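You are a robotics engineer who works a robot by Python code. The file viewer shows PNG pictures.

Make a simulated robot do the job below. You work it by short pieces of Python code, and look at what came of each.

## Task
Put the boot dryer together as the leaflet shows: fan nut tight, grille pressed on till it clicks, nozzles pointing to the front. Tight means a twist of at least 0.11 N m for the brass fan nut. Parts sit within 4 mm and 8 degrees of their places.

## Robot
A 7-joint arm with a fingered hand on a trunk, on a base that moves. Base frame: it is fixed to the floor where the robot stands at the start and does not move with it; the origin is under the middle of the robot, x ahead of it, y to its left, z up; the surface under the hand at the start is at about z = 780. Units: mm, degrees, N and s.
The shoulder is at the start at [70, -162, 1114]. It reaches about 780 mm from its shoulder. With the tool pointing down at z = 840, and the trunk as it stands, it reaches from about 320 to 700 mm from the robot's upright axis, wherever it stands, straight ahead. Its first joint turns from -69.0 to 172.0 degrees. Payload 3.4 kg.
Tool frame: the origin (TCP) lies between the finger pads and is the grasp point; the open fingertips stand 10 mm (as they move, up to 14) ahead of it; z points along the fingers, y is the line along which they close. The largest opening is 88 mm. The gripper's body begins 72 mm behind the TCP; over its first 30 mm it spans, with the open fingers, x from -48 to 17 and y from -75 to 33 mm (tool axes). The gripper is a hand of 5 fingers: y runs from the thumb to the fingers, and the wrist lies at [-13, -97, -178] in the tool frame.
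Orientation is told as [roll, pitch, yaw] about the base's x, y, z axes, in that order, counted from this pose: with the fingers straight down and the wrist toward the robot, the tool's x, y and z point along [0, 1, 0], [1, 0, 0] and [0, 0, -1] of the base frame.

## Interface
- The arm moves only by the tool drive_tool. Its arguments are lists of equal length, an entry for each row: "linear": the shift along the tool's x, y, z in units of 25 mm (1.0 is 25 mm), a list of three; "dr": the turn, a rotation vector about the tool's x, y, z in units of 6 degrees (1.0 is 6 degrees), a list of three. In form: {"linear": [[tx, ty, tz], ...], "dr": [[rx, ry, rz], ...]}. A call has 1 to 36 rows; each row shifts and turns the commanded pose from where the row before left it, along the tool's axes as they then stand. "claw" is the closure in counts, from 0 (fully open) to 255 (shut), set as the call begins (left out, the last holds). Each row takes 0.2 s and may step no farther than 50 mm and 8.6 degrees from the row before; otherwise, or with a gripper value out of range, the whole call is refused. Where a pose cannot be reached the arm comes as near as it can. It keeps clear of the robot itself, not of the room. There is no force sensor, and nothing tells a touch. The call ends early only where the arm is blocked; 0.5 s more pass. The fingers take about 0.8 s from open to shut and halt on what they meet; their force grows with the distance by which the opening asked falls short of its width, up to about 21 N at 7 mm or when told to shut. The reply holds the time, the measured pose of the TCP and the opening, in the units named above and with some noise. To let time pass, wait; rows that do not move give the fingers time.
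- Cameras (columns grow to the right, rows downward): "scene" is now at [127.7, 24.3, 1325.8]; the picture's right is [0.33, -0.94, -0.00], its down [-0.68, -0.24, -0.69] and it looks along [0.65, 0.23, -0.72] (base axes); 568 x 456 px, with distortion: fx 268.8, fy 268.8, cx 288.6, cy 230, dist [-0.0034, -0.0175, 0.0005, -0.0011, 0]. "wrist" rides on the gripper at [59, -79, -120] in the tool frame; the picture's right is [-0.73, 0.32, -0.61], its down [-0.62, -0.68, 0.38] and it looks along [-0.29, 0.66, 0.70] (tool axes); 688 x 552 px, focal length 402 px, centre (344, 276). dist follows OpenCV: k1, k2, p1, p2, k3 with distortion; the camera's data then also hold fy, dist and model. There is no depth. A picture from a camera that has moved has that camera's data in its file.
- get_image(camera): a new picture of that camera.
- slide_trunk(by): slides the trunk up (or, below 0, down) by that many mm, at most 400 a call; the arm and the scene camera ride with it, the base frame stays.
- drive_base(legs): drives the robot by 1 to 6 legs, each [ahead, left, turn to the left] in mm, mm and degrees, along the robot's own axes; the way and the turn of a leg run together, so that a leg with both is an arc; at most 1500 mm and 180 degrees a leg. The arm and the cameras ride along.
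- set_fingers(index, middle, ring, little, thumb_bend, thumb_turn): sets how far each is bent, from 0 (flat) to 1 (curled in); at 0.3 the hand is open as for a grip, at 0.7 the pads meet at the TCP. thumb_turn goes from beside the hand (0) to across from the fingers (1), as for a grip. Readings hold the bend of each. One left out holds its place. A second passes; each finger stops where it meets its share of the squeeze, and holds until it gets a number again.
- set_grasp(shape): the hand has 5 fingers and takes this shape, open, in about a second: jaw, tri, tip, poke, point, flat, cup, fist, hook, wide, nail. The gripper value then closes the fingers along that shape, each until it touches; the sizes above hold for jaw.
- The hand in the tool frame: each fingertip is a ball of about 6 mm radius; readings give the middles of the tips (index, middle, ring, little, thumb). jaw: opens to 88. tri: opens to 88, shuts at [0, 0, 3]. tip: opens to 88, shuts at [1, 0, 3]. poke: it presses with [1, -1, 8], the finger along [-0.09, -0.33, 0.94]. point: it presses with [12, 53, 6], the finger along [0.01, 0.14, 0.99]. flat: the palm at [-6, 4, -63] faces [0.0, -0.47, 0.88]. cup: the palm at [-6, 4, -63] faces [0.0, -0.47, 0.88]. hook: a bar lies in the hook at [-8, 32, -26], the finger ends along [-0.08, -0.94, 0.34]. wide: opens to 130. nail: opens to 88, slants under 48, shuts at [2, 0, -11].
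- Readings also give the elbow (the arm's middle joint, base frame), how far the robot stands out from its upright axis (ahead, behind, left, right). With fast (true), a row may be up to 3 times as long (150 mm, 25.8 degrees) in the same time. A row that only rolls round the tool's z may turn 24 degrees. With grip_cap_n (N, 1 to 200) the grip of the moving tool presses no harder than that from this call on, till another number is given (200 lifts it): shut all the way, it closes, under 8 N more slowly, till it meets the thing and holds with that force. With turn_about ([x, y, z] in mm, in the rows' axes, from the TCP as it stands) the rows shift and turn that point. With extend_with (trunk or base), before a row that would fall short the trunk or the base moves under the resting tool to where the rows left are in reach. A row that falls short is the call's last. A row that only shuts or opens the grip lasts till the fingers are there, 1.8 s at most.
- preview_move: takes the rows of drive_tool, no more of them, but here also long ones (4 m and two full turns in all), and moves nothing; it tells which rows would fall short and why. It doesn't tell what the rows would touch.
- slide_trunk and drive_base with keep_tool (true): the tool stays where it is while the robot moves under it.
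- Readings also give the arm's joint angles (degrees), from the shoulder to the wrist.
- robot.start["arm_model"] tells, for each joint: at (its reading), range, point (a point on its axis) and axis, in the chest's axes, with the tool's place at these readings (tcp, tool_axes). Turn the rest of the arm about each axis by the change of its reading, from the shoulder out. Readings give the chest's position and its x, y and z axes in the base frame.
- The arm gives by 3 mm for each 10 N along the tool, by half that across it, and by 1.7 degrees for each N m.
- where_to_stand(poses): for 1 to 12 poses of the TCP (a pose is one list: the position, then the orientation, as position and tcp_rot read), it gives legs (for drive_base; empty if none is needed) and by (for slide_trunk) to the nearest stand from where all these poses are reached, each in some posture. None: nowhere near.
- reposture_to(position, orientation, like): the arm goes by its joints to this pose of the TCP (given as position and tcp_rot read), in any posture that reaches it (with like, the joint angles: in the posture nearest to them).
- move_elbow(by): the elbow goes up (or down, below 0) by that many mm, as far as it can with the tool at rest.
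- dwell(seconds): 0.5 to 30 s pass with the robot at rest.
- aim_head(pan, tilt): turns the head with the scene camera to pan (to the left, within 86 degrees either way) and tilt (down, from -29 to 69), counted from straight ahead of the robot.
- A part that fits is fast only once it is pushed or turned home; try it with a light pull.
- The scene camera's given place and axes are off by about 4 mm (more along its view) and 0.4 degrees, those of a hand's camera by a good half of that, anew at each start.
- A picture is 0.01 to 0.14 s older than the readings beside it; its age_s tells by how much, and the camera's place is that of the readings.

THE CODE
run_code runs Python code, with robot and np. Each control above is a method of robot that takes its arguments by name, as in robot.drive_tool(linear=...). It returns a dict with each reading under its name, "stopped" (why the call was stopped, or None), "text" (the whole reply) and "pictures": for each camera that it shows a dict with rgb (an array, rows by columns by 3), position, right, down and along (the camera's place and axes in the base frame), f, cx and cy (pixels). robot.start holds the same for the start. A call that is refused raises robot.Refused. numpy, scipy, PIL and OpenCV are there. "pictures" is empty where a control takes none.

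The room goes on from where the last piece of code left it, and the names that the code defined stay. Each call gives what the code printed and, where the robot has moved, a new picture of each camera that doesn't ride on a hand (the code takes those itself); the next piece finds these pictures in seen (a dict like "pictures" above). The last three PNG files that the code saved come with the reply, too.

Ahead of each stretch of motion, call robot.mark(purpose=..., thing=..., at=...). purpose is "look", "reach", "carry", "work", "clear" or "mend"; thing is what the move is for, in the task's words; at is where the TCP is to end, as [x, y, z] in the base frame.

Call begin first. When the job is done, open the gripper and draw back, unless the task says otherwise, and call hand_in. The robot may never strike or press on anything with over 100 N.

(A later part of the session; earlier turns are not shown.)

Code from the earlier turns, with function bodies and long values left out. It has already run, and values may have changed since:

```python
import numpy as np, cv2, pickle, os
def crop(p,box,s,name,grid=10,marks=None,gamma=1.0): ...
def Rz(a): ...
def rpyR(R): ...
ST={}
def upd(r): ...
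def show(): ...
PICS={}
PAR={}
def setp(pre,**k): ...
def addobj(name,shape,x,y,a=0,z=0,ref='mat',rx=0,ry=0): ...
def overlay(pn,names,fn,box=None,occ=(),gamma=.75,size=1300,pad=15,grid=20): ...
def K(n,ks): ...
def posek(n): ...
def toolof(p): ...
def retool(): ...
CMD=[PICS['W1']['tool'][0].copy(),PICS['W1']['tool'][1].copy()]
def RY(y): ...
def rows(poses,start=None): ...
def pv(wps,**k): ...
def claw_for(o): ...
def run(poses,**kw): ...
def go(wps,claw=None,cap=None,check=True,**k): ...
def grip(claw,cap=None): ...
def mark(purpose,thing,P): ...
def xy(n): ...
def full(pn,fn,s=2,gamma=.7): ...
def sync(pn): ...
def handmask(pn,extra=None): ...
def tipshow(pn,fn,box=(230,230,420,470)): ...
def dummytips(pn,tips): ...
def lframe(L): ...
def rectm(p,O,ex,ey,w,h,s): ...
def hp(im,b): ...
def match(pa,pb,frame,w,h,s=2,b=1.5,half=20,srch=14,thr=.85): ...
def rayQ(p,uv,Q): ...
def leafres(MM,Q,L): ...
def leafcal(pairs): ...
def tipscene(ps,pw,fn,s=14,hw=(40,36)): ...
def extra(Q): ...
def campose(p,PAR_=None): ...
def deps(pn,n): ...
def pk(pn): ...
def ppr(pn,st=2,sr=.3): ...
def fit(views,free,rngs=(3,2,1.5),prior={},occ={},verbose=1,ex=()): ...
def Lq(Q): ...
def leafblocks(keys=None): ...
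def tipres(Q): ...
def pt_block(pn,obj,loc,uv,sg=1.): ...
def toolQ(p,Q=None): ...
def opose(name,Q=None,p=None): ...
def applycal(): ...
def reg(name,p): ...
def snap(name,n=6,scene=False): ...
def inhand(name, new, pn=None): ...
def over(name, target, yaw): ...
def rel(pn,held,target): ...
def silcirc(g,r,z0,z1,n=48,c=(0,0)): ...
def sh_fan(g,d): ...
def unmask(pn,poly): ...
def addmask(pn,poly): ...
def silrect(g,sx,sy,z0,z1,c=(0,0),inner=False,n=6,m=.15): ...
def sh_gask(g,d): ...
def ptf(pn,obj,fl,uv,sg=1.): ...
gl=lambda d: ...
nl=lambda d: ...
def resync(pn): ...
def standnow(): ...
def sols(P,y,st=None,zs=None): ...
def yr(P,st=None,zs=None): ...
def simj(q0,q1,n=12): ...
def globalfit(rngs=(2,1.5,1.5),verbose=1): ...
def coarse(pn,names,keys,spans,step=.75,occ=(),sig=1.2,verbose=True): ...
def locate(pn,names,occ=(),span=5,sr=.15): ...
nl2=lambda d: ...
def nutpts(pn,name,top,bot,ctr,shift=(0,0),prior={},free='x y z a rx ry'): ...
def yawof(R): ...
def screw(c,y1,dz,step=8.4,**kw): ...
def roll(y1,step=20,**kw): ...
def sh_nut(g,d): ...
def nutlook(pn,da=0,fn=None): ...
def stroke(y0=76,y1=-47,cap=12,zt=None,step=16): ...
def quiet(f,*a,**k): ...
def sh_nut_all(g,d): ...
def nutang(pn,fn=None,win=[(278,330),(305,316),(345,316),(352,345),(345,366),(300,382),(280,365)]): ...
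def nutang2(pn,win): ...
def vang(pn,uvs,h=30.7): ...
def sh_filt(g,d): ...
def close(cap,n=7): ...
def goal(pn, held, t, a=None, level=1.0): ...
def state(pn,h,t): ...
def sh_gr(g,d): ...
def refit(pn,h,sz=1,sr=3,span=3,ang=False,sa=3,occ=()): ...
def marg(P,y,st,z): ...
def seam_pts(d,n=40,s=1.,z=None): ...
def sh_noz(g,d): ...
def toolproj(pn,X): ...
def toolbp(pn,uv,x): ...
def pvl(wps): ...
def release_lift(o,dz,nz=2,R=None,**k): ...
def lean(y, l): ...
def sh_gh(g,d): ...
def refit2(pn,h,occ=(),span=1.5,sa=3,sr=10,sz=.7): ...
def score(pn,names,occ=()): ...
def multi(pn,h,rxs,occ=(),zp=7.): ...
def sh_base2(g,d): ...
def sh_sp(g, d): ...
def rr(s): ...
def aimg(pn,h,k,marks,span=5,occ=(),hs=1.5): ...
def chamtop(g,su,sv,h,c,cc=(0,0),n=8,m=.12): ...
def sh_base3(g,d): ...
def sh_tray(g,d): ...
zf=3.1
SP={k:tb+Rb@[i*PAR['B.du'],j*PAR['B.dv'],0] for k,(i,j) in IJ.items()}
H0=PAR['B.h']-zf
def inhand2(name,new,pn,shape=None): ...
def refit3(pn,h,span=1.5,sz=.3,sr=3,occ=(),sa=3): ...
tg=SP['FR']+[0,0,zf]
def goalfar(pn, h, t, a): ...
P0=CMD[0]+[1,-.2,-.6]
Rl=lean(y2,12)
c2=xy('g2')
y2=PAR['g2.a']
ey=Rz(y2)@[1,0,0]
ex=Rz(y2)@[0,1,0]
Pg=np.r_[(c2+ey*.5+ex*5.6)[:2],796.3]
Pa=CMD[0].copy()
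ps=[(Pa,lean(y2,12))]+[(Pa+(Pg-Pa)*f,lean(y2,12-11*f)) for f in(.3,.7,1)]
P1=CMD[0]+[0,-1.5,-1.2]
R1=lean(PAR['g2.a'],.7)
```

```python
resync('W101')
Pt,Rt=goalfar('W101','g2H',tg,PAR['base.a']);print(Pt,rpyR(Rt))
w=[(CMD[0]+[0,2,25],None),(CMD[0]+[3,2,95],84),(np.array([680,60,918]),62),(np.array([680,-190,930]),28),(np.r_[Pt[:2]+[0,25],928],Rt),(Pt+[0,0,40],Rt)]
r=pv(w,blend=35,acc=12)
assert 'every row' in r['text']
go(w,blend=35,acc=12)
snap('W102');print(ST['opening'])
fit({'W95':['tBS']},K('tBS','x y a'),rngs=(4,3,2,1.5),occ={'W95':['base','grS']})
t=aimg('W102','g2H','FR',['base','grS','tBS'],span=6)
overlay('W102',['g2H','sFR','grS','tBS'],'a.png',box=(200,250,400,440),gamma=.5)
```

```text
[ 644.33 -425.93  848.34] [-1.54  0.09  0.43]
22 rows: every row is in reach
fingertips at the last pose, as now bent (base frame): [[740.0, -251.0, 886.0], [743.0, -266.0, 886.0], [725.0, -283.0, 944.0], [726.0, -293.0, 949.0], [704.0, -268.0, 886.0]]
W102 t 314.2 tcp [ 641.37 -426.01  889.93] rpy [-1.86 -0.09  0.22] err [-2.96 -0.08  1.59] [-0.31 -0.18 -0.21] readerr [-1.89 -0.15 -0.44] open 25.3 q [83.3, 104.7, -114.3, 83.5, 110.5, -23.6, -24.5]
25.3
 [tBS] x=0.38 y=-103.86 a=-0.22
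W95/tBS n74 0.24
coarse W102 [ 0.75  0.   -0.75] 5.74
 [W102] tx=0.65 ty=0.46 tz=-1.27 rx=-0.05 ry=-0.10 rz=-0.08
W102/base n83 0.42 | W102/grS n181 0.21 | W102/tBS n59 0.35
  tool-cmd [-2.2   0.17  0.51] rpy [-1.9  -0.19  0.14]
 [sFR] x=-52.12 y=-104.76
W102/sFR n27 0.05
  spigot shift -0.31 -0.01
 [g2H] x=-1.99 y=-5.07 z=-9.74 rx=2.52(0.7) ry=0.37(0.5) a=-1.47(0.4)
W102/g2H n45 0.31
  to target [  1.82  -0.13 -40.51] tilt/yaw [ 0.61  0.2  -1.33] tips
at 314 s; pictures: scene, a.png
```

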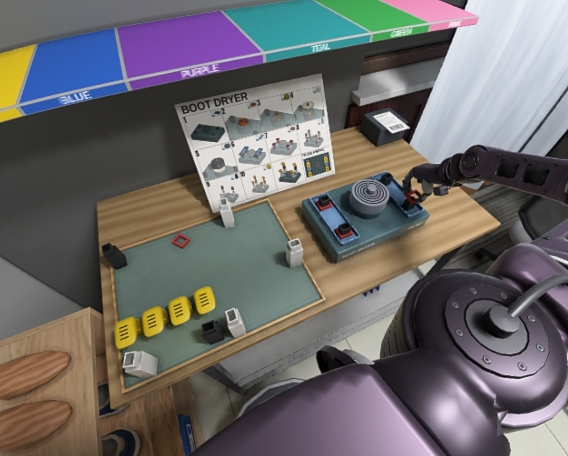

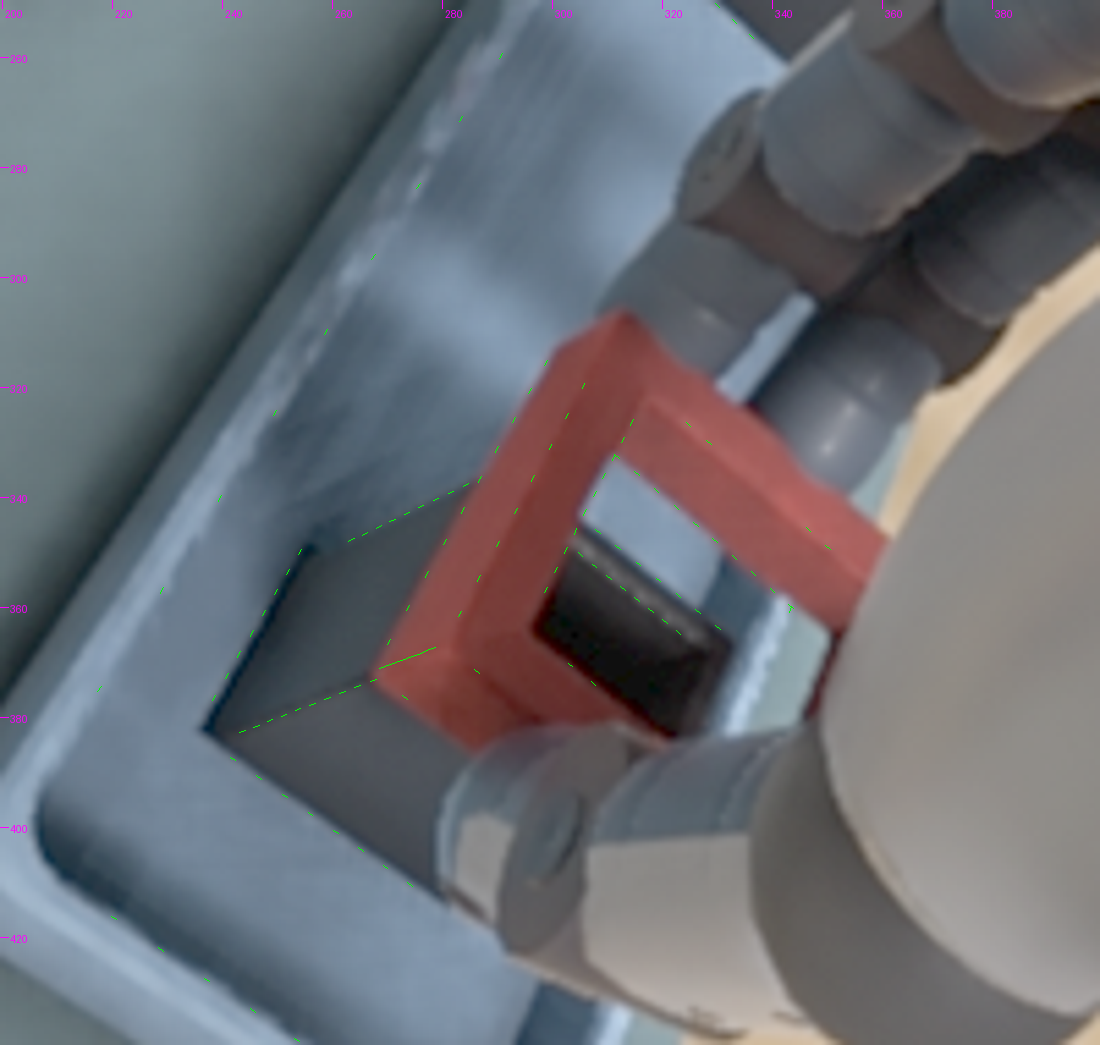

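```python
def stepto(pn,h,t,dz,gain=.75,level=.4,a=None):
    P,R=goal(pn,h,t,a=PAR['base.a'] if a is None else a,level=level)
    P0,_=goal(pn,h,np.r_[opose(h,None,PICS[pn])[1][:2],t[2]],a=PAR['base.a'] if a is None else a,level=level)
    P[:2]=P0[:2]+gain*(P[:2]-P0[:2]);return P+[0,0,dz],R
P,R=stepto('W102','g2H',t,H0+3)
go([(P,R)],v=6,acc=6,vend=4)
snap('W103')
t=aimg('W103','g2H','FR',['base','grS','tBS'],span=2.25)
overlay('W103',['g2H','sFR','grS','tBS'],'a.png',box=(200,250,400,440),gamma=.5)
```

```text
W103 t 316.2 tcp [ 644.81 -425.49  881.42] rpy [-1.74 -0.18  1.48] err [-0.76  0.46  0.74] [ 0.06 -0.2  -0.22] readerr [-0.61  1.32 -1.18] open 25.3 q [85.2, 103.6, -117.1, 82.0, 114.1, -23.1, -29.0]
coarse W103 [-0.75  0.    0.75] 5.67
 [W103] tx=-0.78 ty=0.99 tz=-0.16 rx=-0.17 ry=-0.08 rz=-0.06
W103/base n77 0.39 | W103/grS n172 0.20 | W103/tBS n57 0.39
  tool-cmd [-1.43  1.02  0.88] rpy [-1.91 -0.26  1.42]
 [sFR] x=-52.12 y=-104.71
W103/sFR n29 0.11
  spigot shift -0.32 0.04
 [g2H] x=-2.00 y=-5.02 z=-9.76 rx=3.00(0.7) ry=0.20(0.5) a=-1.34(0.4)
W103/g2H n45 0.22
  to target [ -0.32  -0.92 -33.2 ] tilt/yaw [ 1.09 -0.04  0.08] tips
at 316 s; pictures: scene, a.png
```

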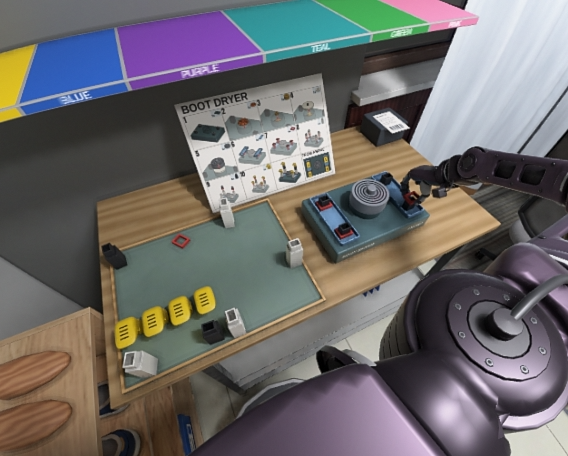

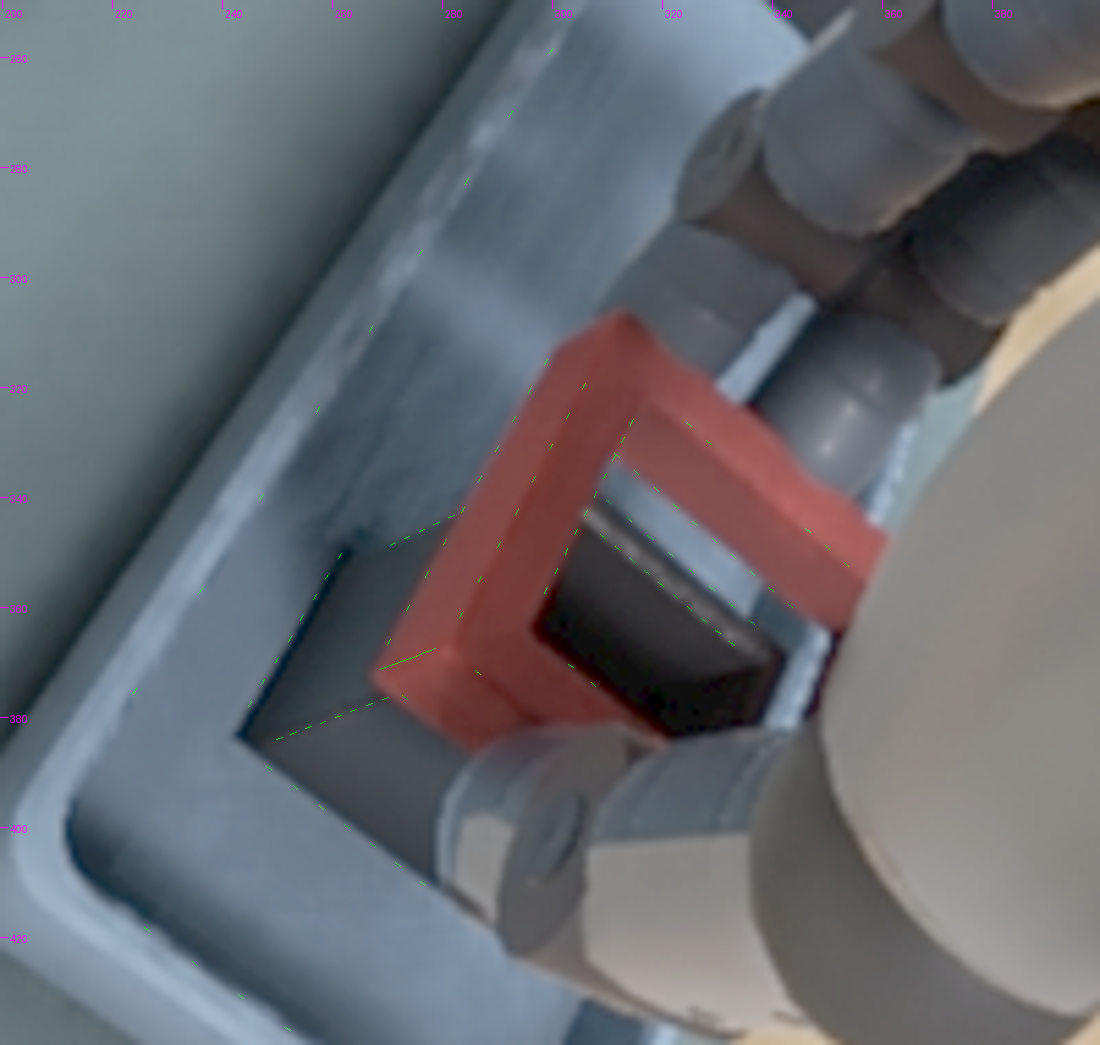

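```python
P,R=stepto('W103','g2H',t,0,gain=.85,level=0)
h0=CMD[0][2]-P[2]
run([(P+[0,0,h0-.7],R),(P+[0,0,h0-3],R),(P+[0,0,h0-5.5],R),(P+[0,0,h0-8],R)])
snap('W104')
t=aimg('W104','g2H','FR',['base','grS','tBS'],span=2.25)
overlay('W104',['g2H','sFR','grS','tBS'],'a.png',box=(200,250,400,440),gamma=.5)
```

```text
W104 t 317.3 tcp [ 643.89 -425.75  875.32] rpy [-1.77 -0.15  1.49] err [-1.42  0.99  2.65] [ 0.02 -0.17 -0.07] readerr [-0.91  1.93  0.72] open 25.3 q [85.8, 103.0, -119.1, 81.3, 115.9, -21.9, -30.5]
coarse W104 [0.   0.75 0.  ] 5.64
 [W104] tx=0.15 ty=1.13 tz=-0.65 rx=-0.15 ry=-0.09 rz=-0.08
W104/base n75 0.45 | W104/grS n160 0.20 | W104/tBS n51 0.39
  tool-cmd [-1.17  1.69  2.28] rpy [-1.93 -0.24  1.41]
 [sFR] x=-52.02 y=-104.74
W104/sFR n28 0.16
  spigot shift -0.22 0.01
 [g2H] x=-2.08(0.3) y=-4.87 z=-9.76 rx=3.76(0.7) ry=0.92(0.8) a=-1.51(0.4)
W104/g2H n33 0.14
  to target [ -0.12  -0.98 -26.6 ] tilt/yaw [ 1.82  0.73 -0.1 ] tips
at 317 s; pictures: scene, a.png
```

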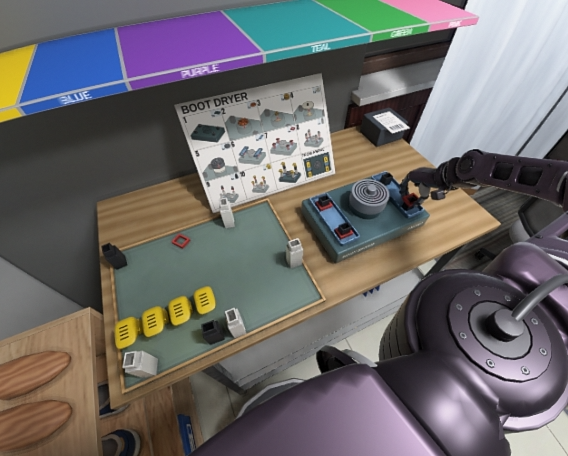

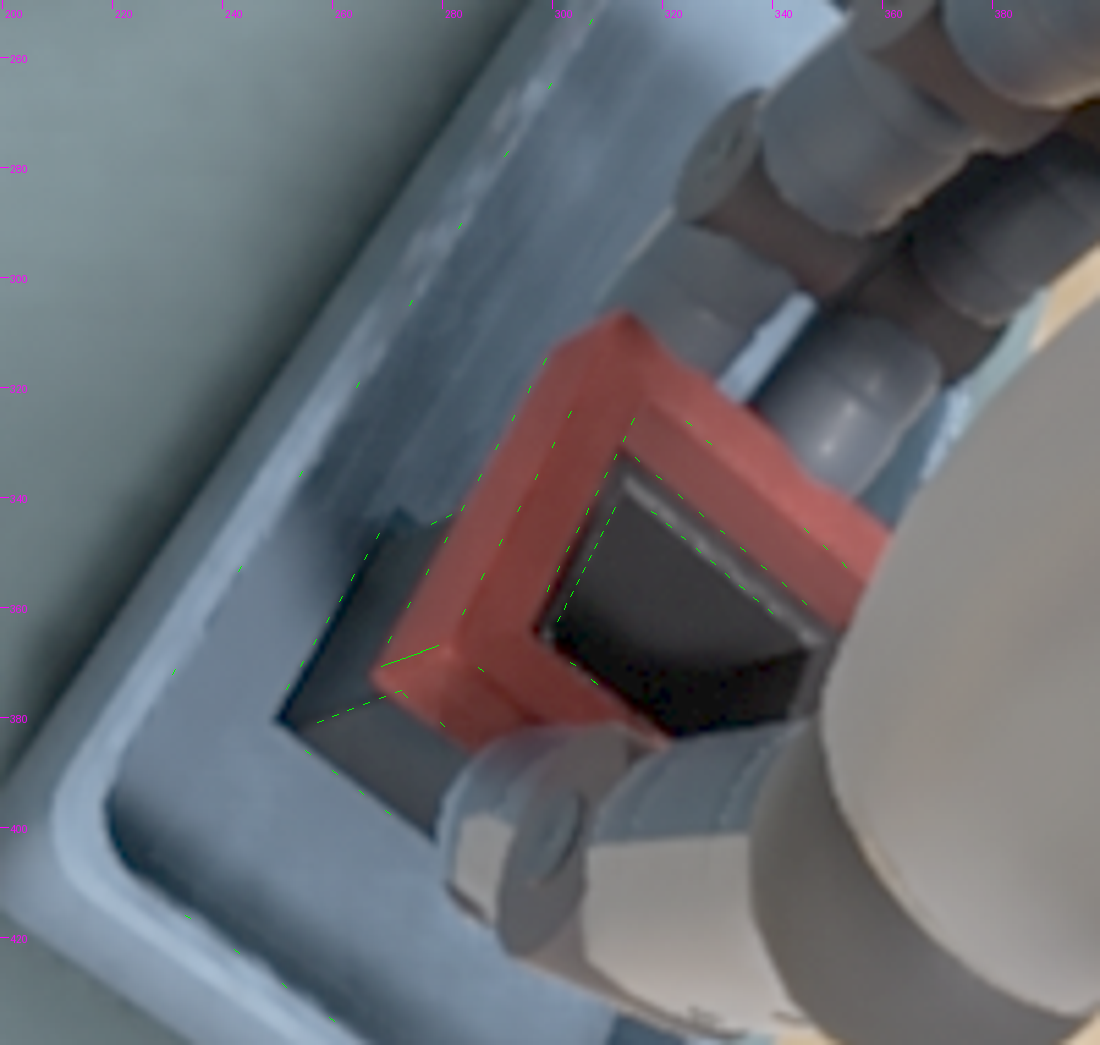

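```python
P,R=stepto('W104','g2H',t,3.2,gain=.8,level=0)
go([(P,R)],v=9,acc=6,vend=4)
snap('W105')
mark('clear','red gasket',CMD[0]+[0,0,48])
release_lift(36,48,nz=2,v=20,acc=8,vend=18)
snap('W106')
addobj('gFR','Gh',-PAR['B.du'],-PAR['B.dv'],0,zf,ref='base')
locate('W106',['base','grS','tBS'],occ=['grS','gFR'],span=4)
overlay('W106',['gFR','base','grS','tBS'],'a.png',box=(150,180,420,500),gamma=.5)
crop(PICS['W105'],(200,240,420,460),4.5,'b.png',gamma=.5)
```

```text
W105 t 318.6 tcp [ 645.41 -425.62  850.17] rpy [-1.79 -0.17  1.49] err [0.21 1.9  0.89] [ 0.01 -0.19 -0.11] readerr [0.11 2.7  0.92] open 24.7 q [90.5, 100.2, -128.9, 78.1, 125.5, -17.8, -38.9]
W106 t 321.1 tcp [ 643.99 -426.48  898.84] rpy [-1.81 -0.07  1.51] err [-1.22  1.04  1.56] [-0.02 -0.08 -0.08] readerr [-2.01  1.56  1.92] open 35.8 q [82.9, 105.4, -111.6, 83.8, 110.8, -26.2, -26.0]
coarse W106 [-0.25  0.5   1.25] 5.58
 [W106] tx=-1.03 ty=1.10 tz=0.38 rx=-0.16 ry=-0.25 rz=-0.00
W106/base n105 0.31 | W106/grS n202 0.20 | W106/tBS n35 0.47
  tool-cmd [-1.73  1.81  2.46] rpy [-1.98 -0.31  1.51]
at 321 s; pictures: scene, a.png, b.png
```

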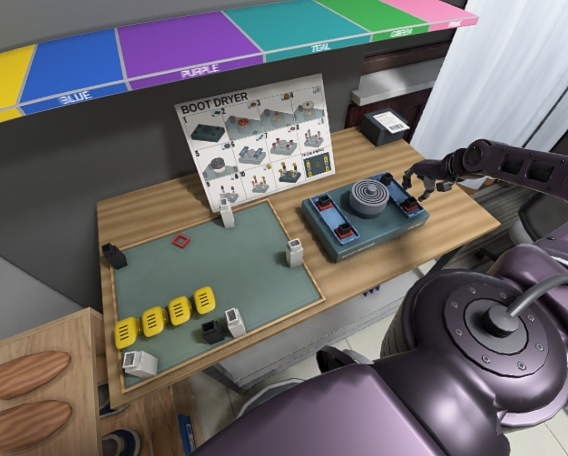

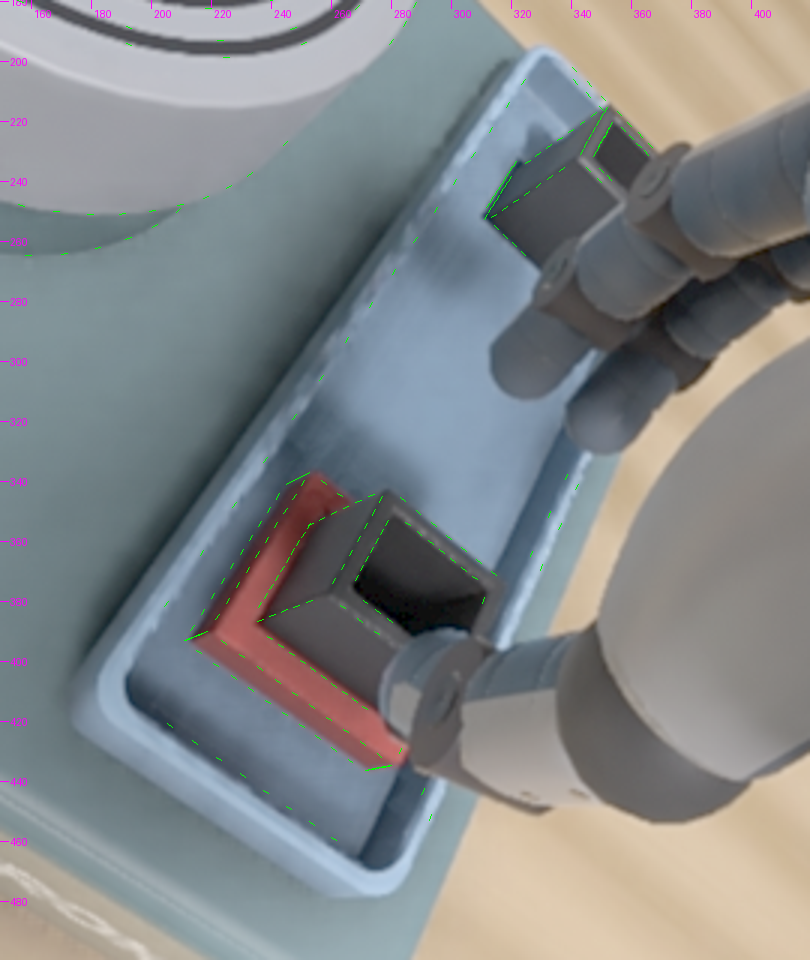

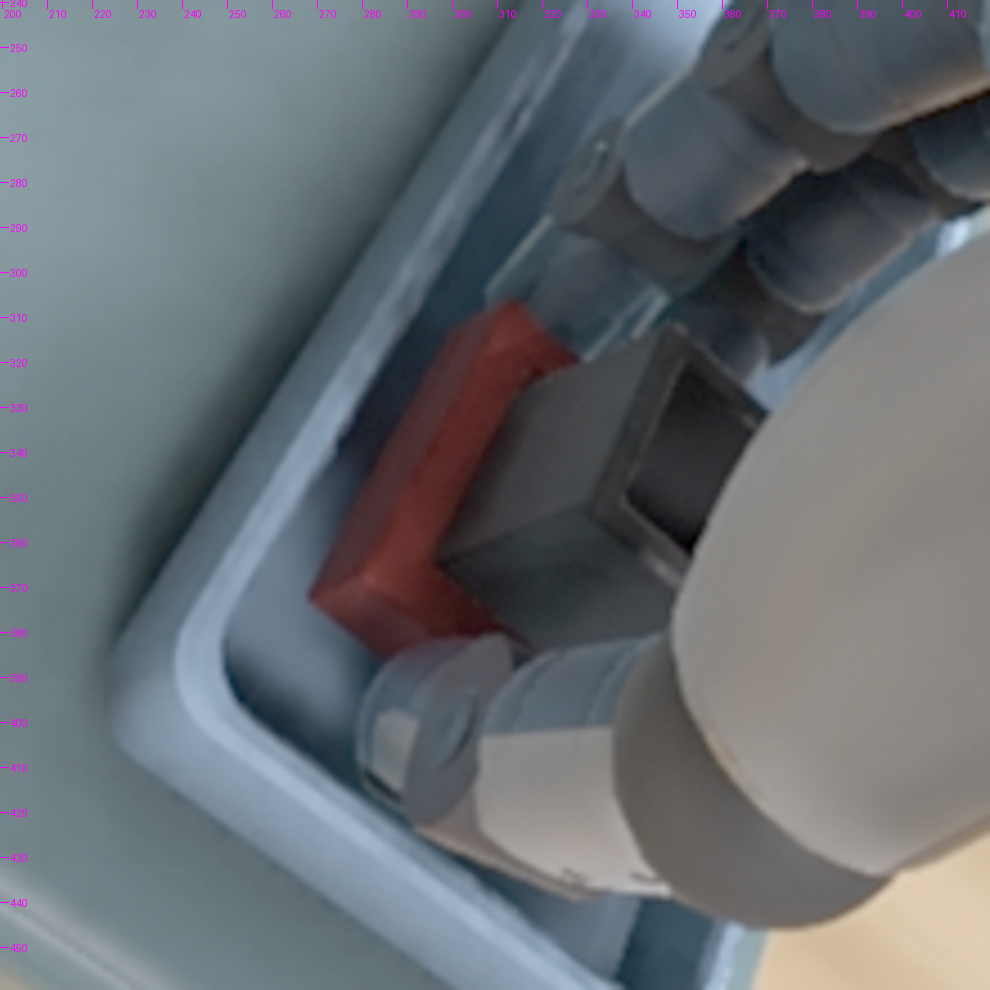

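```python
resync('W106');setp('tBS',x=-.8)
Pg=np.r_[xy('g3')[:2],796.1];yg=PAR['g3.a']
w=[(np.r_[CMD[0][:2]+[5,25],932],-2),(np.array([740,-180,930]),-18),(Pg+[-15,-70,115],yg+8),(Pg+[0,0,87],yg)]
r=pv(w,blend=35)
assert 'every row' in r['text']
mark('reach','red gasket',Pg)
go(w,claw=claw_for(37),blend=35)
r=upd(robot.slide_trunk(by=-45));CMD[0]=CMD[0]+[0,0,-45]
snap('W107')
locate('W107',['g3','w4'],span=5)
overlay('W107',['g3','w4'],'a.png',box=(0,0,688,552));show()
```

```text
17 rows: every row is in reach
fingertips at the last pose, as now bent (base frame): [[796.0, 351.0, 876.0], [787.0, 339.0, 877.0], [755.0, 347.0, 928.0], [748.0, 341.0, 933.0], [754.0, 376.0, 878.0]]
W107 t 327.0 tcp [835.19 171.01 836.42] rpy [ -0.12  -0.12 -53.08] err [ 0.75  0.3  -1.68] [-0.16  0.02  0.13] readerr [ 0.41  0.27 -2.6 ] open 37.2 q [86.1, -3.1, -123.0, 46.9, 76.0, -80.7, 121.4]
coarse W107 [ 0.25 -1.25 -0.5 ] 6.02
 [W107] tx=-0.14(0.5) ty=-1.33(0.4) tz=-0.73(0.6) rx=0.03 ry=0.01 rz=-0.00
W107/g3 n46 0.09
  tool-cmd [ 0.58 -0.96 -2.46] rpy [ -0.11  -0.09 -53.08]
t 327.0 posT [834.85 170.98 835.5 ] rpyT [ -0.2   0.  -53. ] open 37.2 
 q [86.1, -3.1, -123.0, 46.9, 76.0, -80.7, 121.4] elbT [ 615.72   52.02 1121.8 ] chestT [ 225.11   98.31 1157.5 ] hd 11.299999999999999
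at 327 s; pictures: scene, a.png
```

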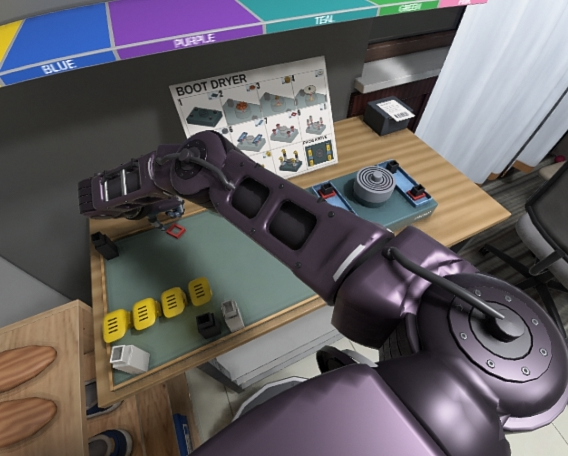

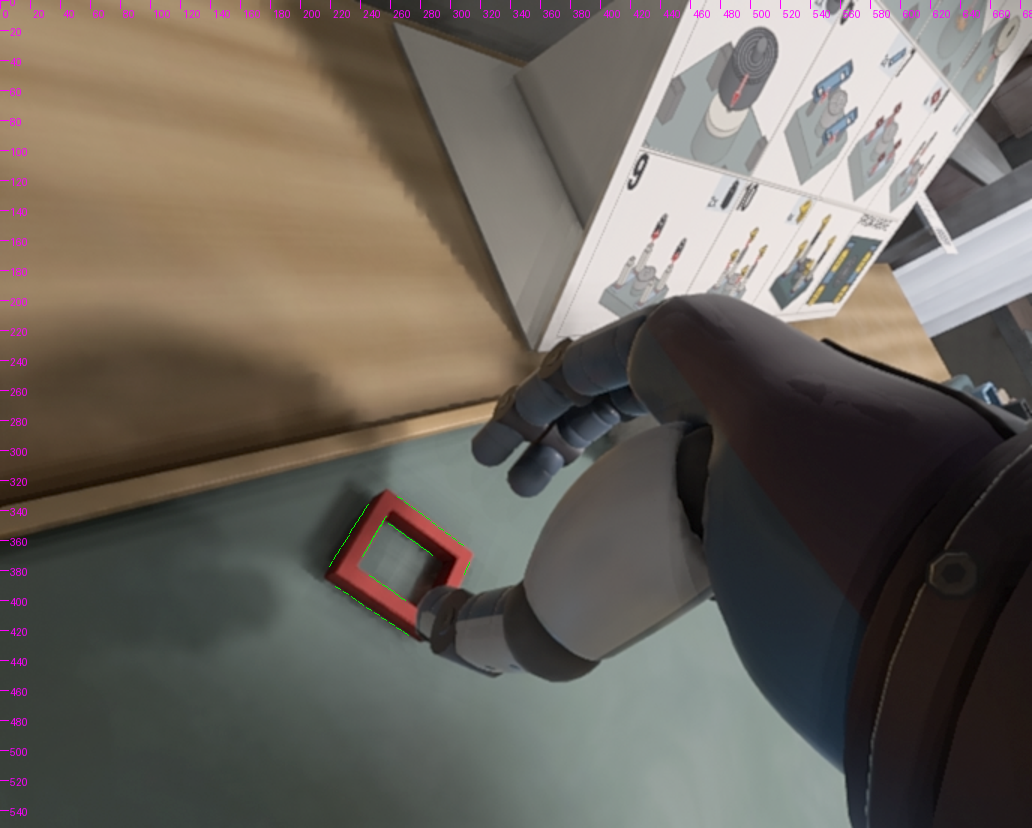

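```python
resync('W107')
w=[(Pg+[0,0,18],yg),(Pg+[0,0,.3],yg)]
r=pv(w,v=14,acc=9,vend=4,blend=8)
assert 'every row' in r['text']
go(w,v=14,acc=9,vend=4,blend=8)
snap('W108')
locate('W108',['g3'],span=3)
print(rel('W108','g3',PICS['W108']['tool'][0]))
overlay('W108',['g3'],'a.png',box=(200,240,420,440),gamma=.6)
```

```text
5 rows: every row is in reach
fingertips at the last pose, as now bent (base frame): [[797.0, 350.0, 791.0], [786.0, 339.0, 792.0], [755.0, 347.0, 842.0], [747.0, 340.0, 847.0], [753.0, 376.0, 793.0]]
W108 t 328.3 tcp [834.13 171.05 795.93] rpy [ -0.13  -0.12 -53.03] err [-0.31  0.35 -0.47] [-0.17  0.03  0.17] readerr [0.09 0.66 1.  ] open 37.2 q [78.0, -5.0, -116.8, 38.4, 67.4, -79.9, 118.7]
coarse W108 [0.  0.  1.5] 5.47
 [W108] tx=0.34(0.4) ty=-0.56(0.5) tz=0.55(0.7) rx=0.00 ry=0.02 rz=0.02
W108/g3 n29 0.07
  tool-cmd [ 0.03 -0.22  0.08] rpy [ -0.14  -0.11 -53.01]
[ 0.03 -0.22  9.84]
at 328 s; pictures: scene, a.png
```

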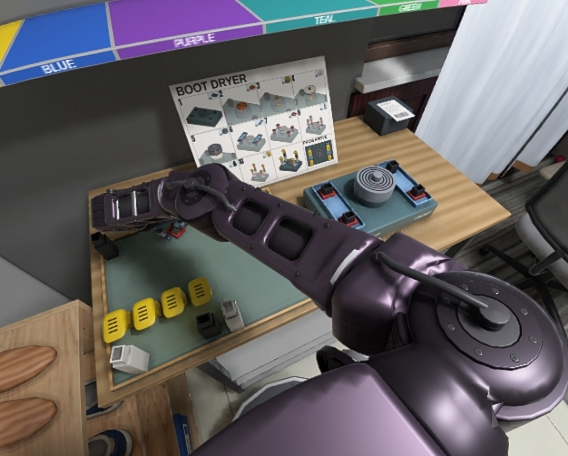

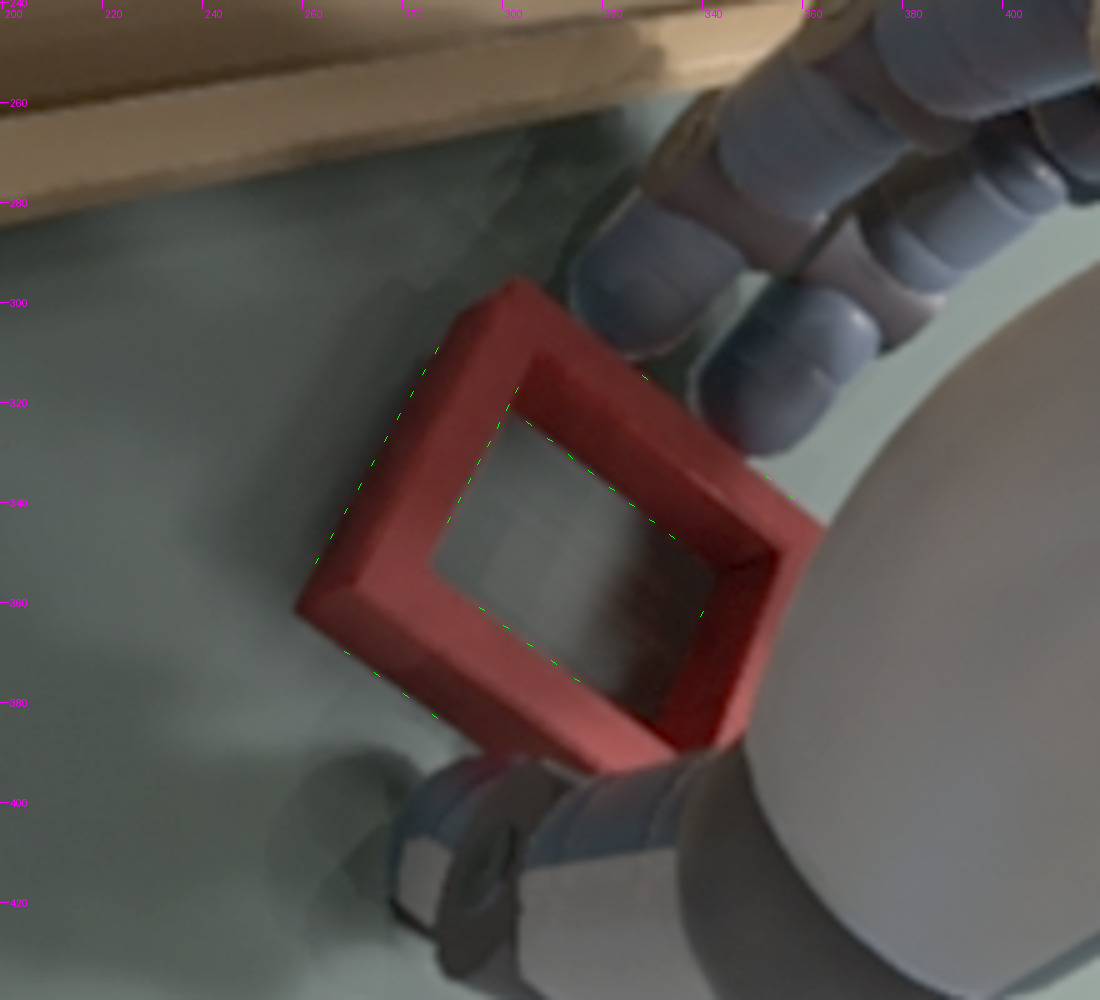

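```python
resync('W108')
run([(CMD[0]+[0,.2,-1.0],CMD[1].copy())]*7,claw=255,grip_cap_n=9)
print(ST['opening'],ST['fingertips'])
snap('W109')
inhand2('g3','g3H','W108','Gh');PAR['g3H.z']=-9.65;refit3('W109','g3H')
tg=SP['BR']+[0,0,zf]
mark('carry','red gasket',tg+[0,0,10])
go([(CMD[0]+[0,0,16],None)],v=8,acc=4,vend=8)
snap('W110');refit3('W110','g3H')
overlay('W110',['g3H'],'a.png',box=(200,240,420,440),gamma=.6)
```

```text
26.9 [[6.4, 17.9, 2.6], [-7.9, 18.0, 3.4], [-19.7, -6.2, -52.6], [-29.7, -7.0, -56.6], [0.5, -21.2, 1.8]]
W109 t 329.9 tcp [835.69 170.59 796.07] rpy [  0.14  -0.2  -53.07] err [ 1.21 -0.1   0.58] [-0.08 -0.23  0.14] readerr [ 0.87  1.51 -0.68] open 26.9 q [77.8, -5.4, -116.9, 37.5, 67.2, -79.8, 118.5]
g3H [-0.21  0.13 -9.84  0.14  0.11 -0.19]
 [g3H] x=-1.54 y=-0.29 z=-9.66(0.3) rx=-0.97(0.7) ry=-0.28(0.4) a=-0.80(0.4)
W109/g3H n48 0.16
W110 t 331.2 tcp [833.36 171.87 810.75] rpy [ -0.02  -0.21 -53.12] err [-1.12  1.18 -0.73] [-0.18 -0.11  0.09] readerr [-1.17 -0.16  0.42] open 26.6 q [80.8, -4.0, -118.8, 42.3, 70.0, -80.7, 120.4]
 [g3H] x=-1.37 y=-0.45 z=-9.71(0.3) rx=-1.45(0.6) ry=-0.28(0.4) a=-1.48(0.3)
W110/g3H n60 0.17
at 331 s; pictures: scene, a.png
```

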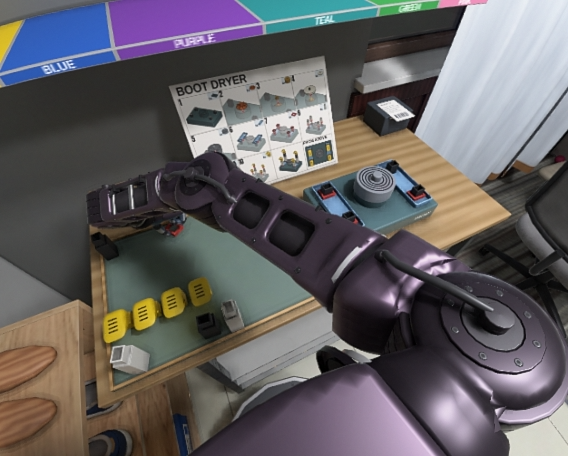

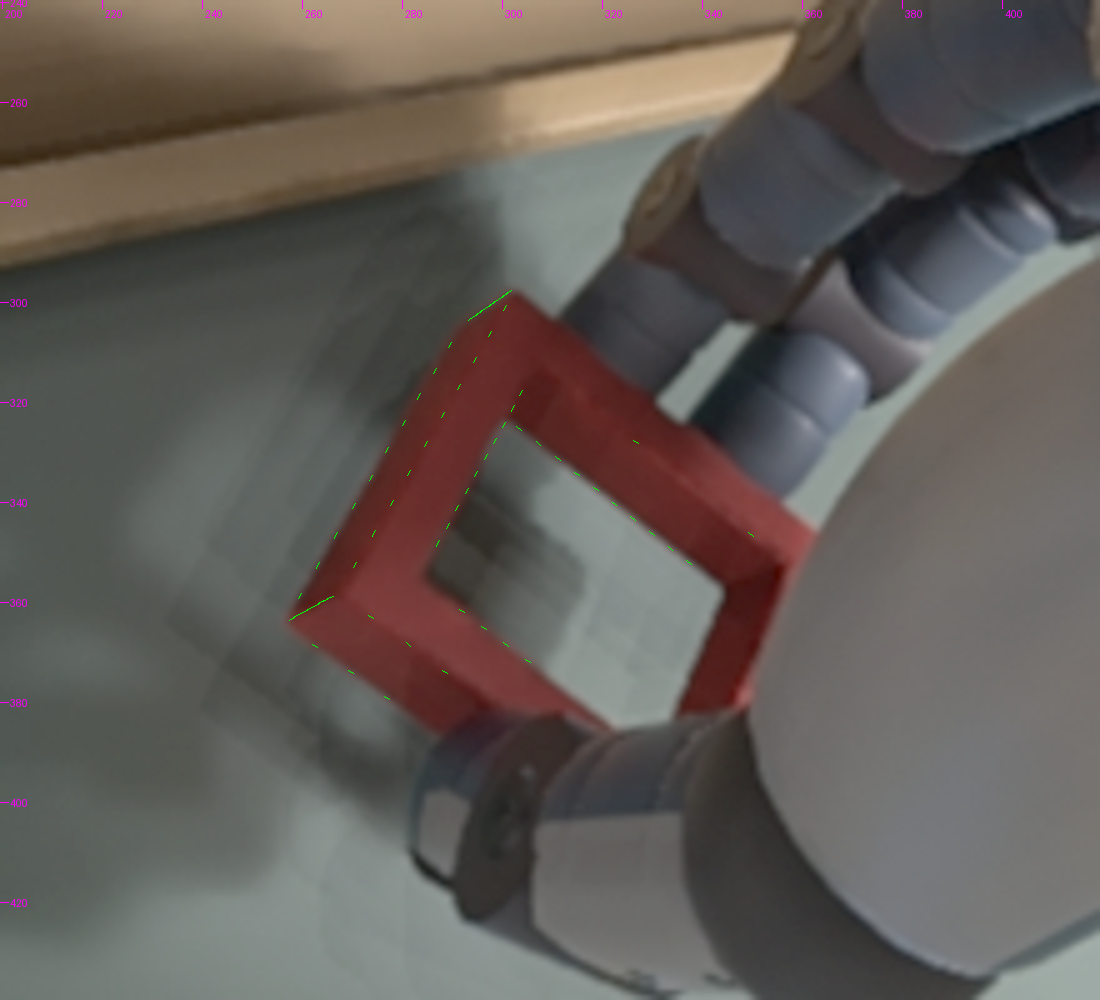

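```python
Pt,Rt=goalfar('W110','g3H',tg,PAR['base.a']);print(Pt,rpyR(Rt))
w=[(CMD[0]+[-25,-30,80],-36),(np.array([760,-150,930]),-16),(np.r_[Pt[:2]+[0,20],932],Rt),(Pt+[0,0,40],Rt)]
r=pv(w,blend=35,acc=12)
assert 'every row' in r['text']
go(w,blend=35,acc=12)
snap('W111');print(ST['opening'])
t=aimg('W111','g3H','BR',['base','grS','tBS'],span=6,occ=['gFR'])
overlay('W111',['g3H','sBR','grS','tBS'],'a.png',box=(200,250,400,440),gamma=.5)
overlay('W111',['g3H','base','grS','tBS'],'b.png',box=(0,100,688,552),gamma=.6)
```

```text
[ 747.33 -431.16  848.47] [1.45 0.28 1.42]
19 rows: every row is in reach
fingertips at the last pose, as now bent (base frame): [[842.0, -234.0, 885.0], [846.0, -249.0, 886.0], [828.0, -268.0, 944.0], [830.0, -278.0, 947.0], [806.0, -251.0, 887.0]]
W111 t 336.1 tcp [ 747.62 -431.54  889.19] rpy [ 1.04 -0.07  1.03] err [ 0.29 -0.38  0.71] [-0.41 -0.36 -0.39] readerr [ 1.38 -0.2   0.23] open 27.0 q [99.7, 87.1, -121.8, 59.3, 122.7, -38.0, -32.0]
27.0
coarse W111 [0.   0.75 1.5 ] 5.44
 [W111] tx=-0.43 ty=1.26 tz=0.85 rx=-0.05 ry=-0.17 rz=-0.06
W111/base n37 0.38 | W111/grS n59 0.42 | W111/tBS n41 0.25
  tool-cmd [0.16 0.69 1.85] rpy [ 0.99 -0.24  0.97]
 [sBR] x=51.85 y=-104.88
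W111/sBR n33 0.26
  spigot shift 0.05 -0.12
 [g3H] x=-0.90 y=0.11 z=-9.69 rx=0.53(0.5) ry=0.11(0.4) a=-0.15
W111/g3H n68 0.34
  to target [ -0.65  -1.31 -41.86] tilt/yaw [ 1.52 -0.12  0.82] tips
at 336 s; pictures: scene, a.png, b.png
```

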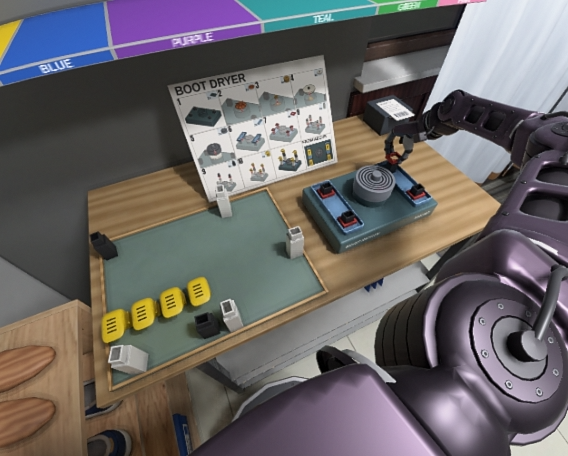

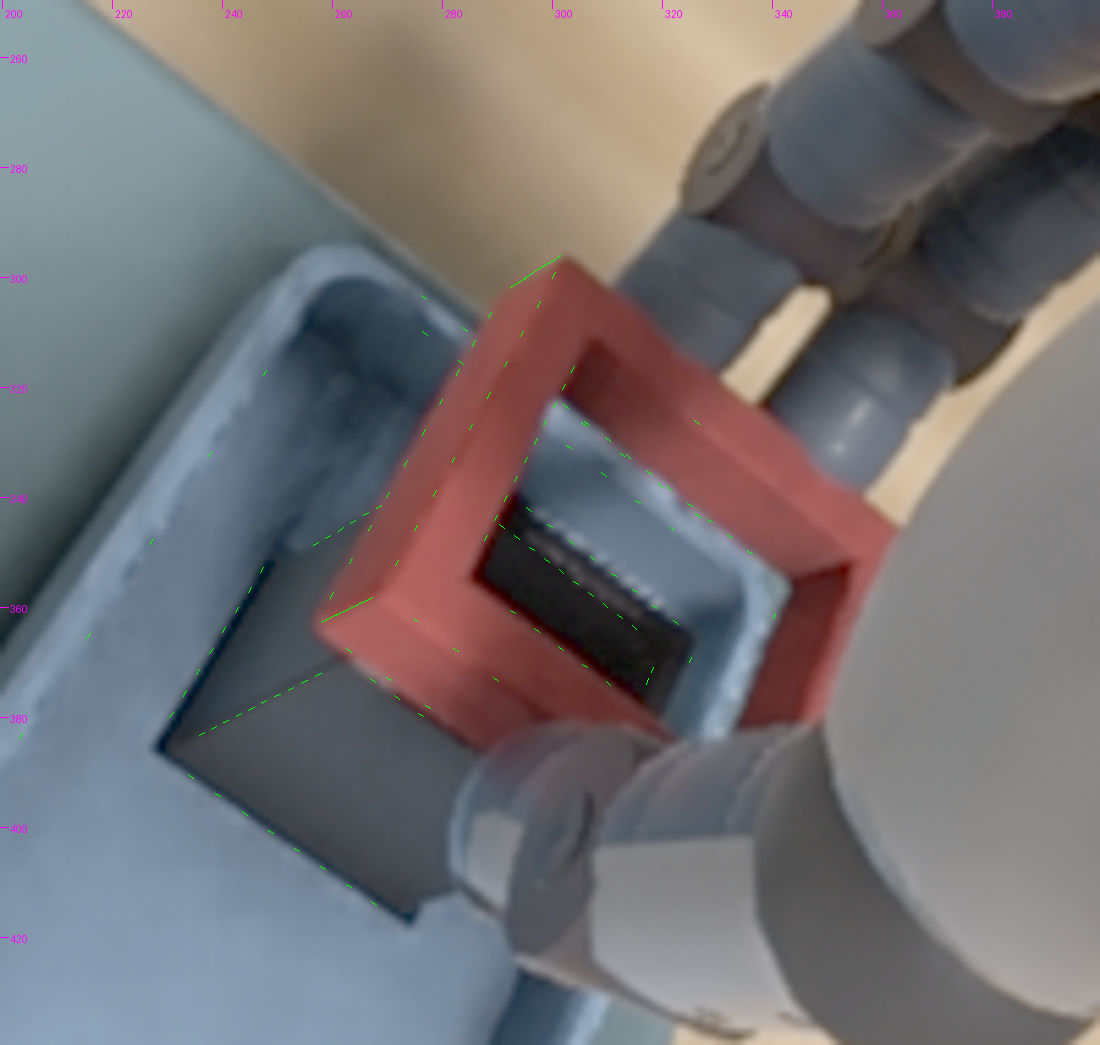

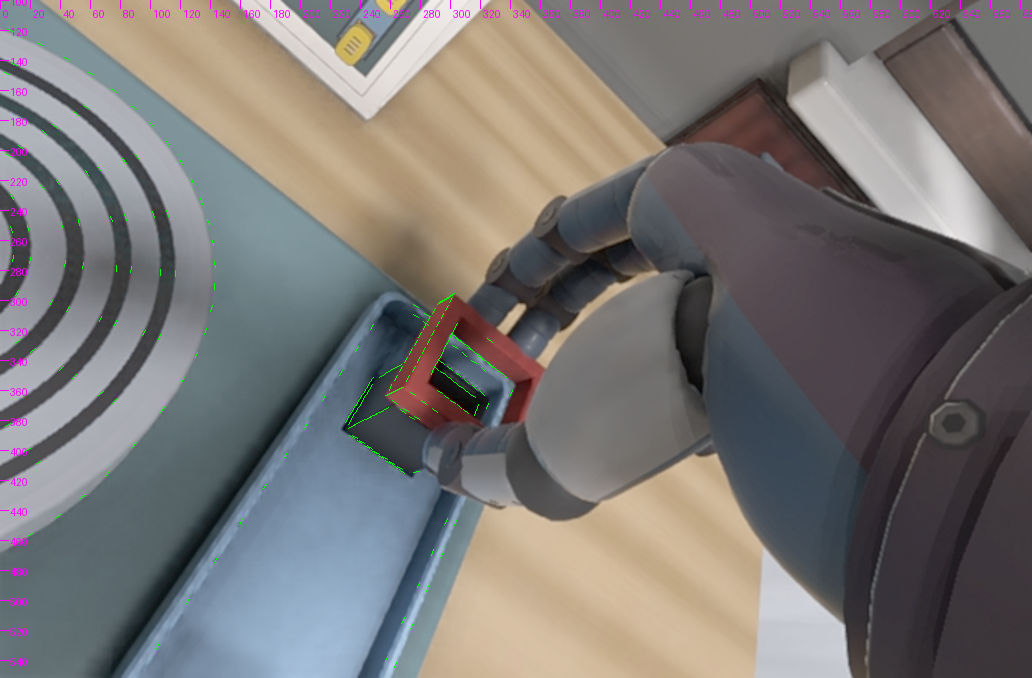

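```python
P,R=stepto('W111','g3H',t,H0+3,gain=.9)
go([(P,R)],v=6,acc=6,vend=4)
snap('W112')
t=aimg('W112','g3H','BR',['base','grS','tBS'],span=2.25,occ=['gFR'])
overlay('W112',['g3H','sBR','grS','tBS'],'a.png',box=(200,250,400,440),gamma=.5)
```

```text
W112 t 336.9 tcp [ 748.15 -431.38  882.17] rpy [0.76 0.14 0.49] err [1.4  0.87 2.69] [-0.08 -0.2  -0.04] readerr [0.64 2.24 0.42] open 27.0 q [98.2, 86.6, -122.4, 59.3, 123.8, -36.2, -32.0]
coarse W112 [-0.75  0.75  0.  ] 5.54
 [W112] tx=-1.76 ty=0.56 tz=-0.09 rx=0.10 ry=-0.25 rz=-0.07
W112/base n31 0.36 | W112/grS n57 0.42 | W112/tBS n37 0.21
  tool-cmd [0.09 1.53 2.86] rpy [ 0.86 -0.11  0.42]
 [sBR] x=51.93 y=-104.86
W112/sBR n36 0.15
  spigot shift 0.13 -0.11
 [g3H] x=-0.93 y=0.55 z=-9.68 rx=2.38(0.6) ry=0.18(0.4) a=0.30
W112/g3H n69 0.23
  to target [  0.12  -1.48 -33.9 ] tilt/yaw [3.24 0.06 0.73] tips
at 337 s; pictures: scene, a.png
```

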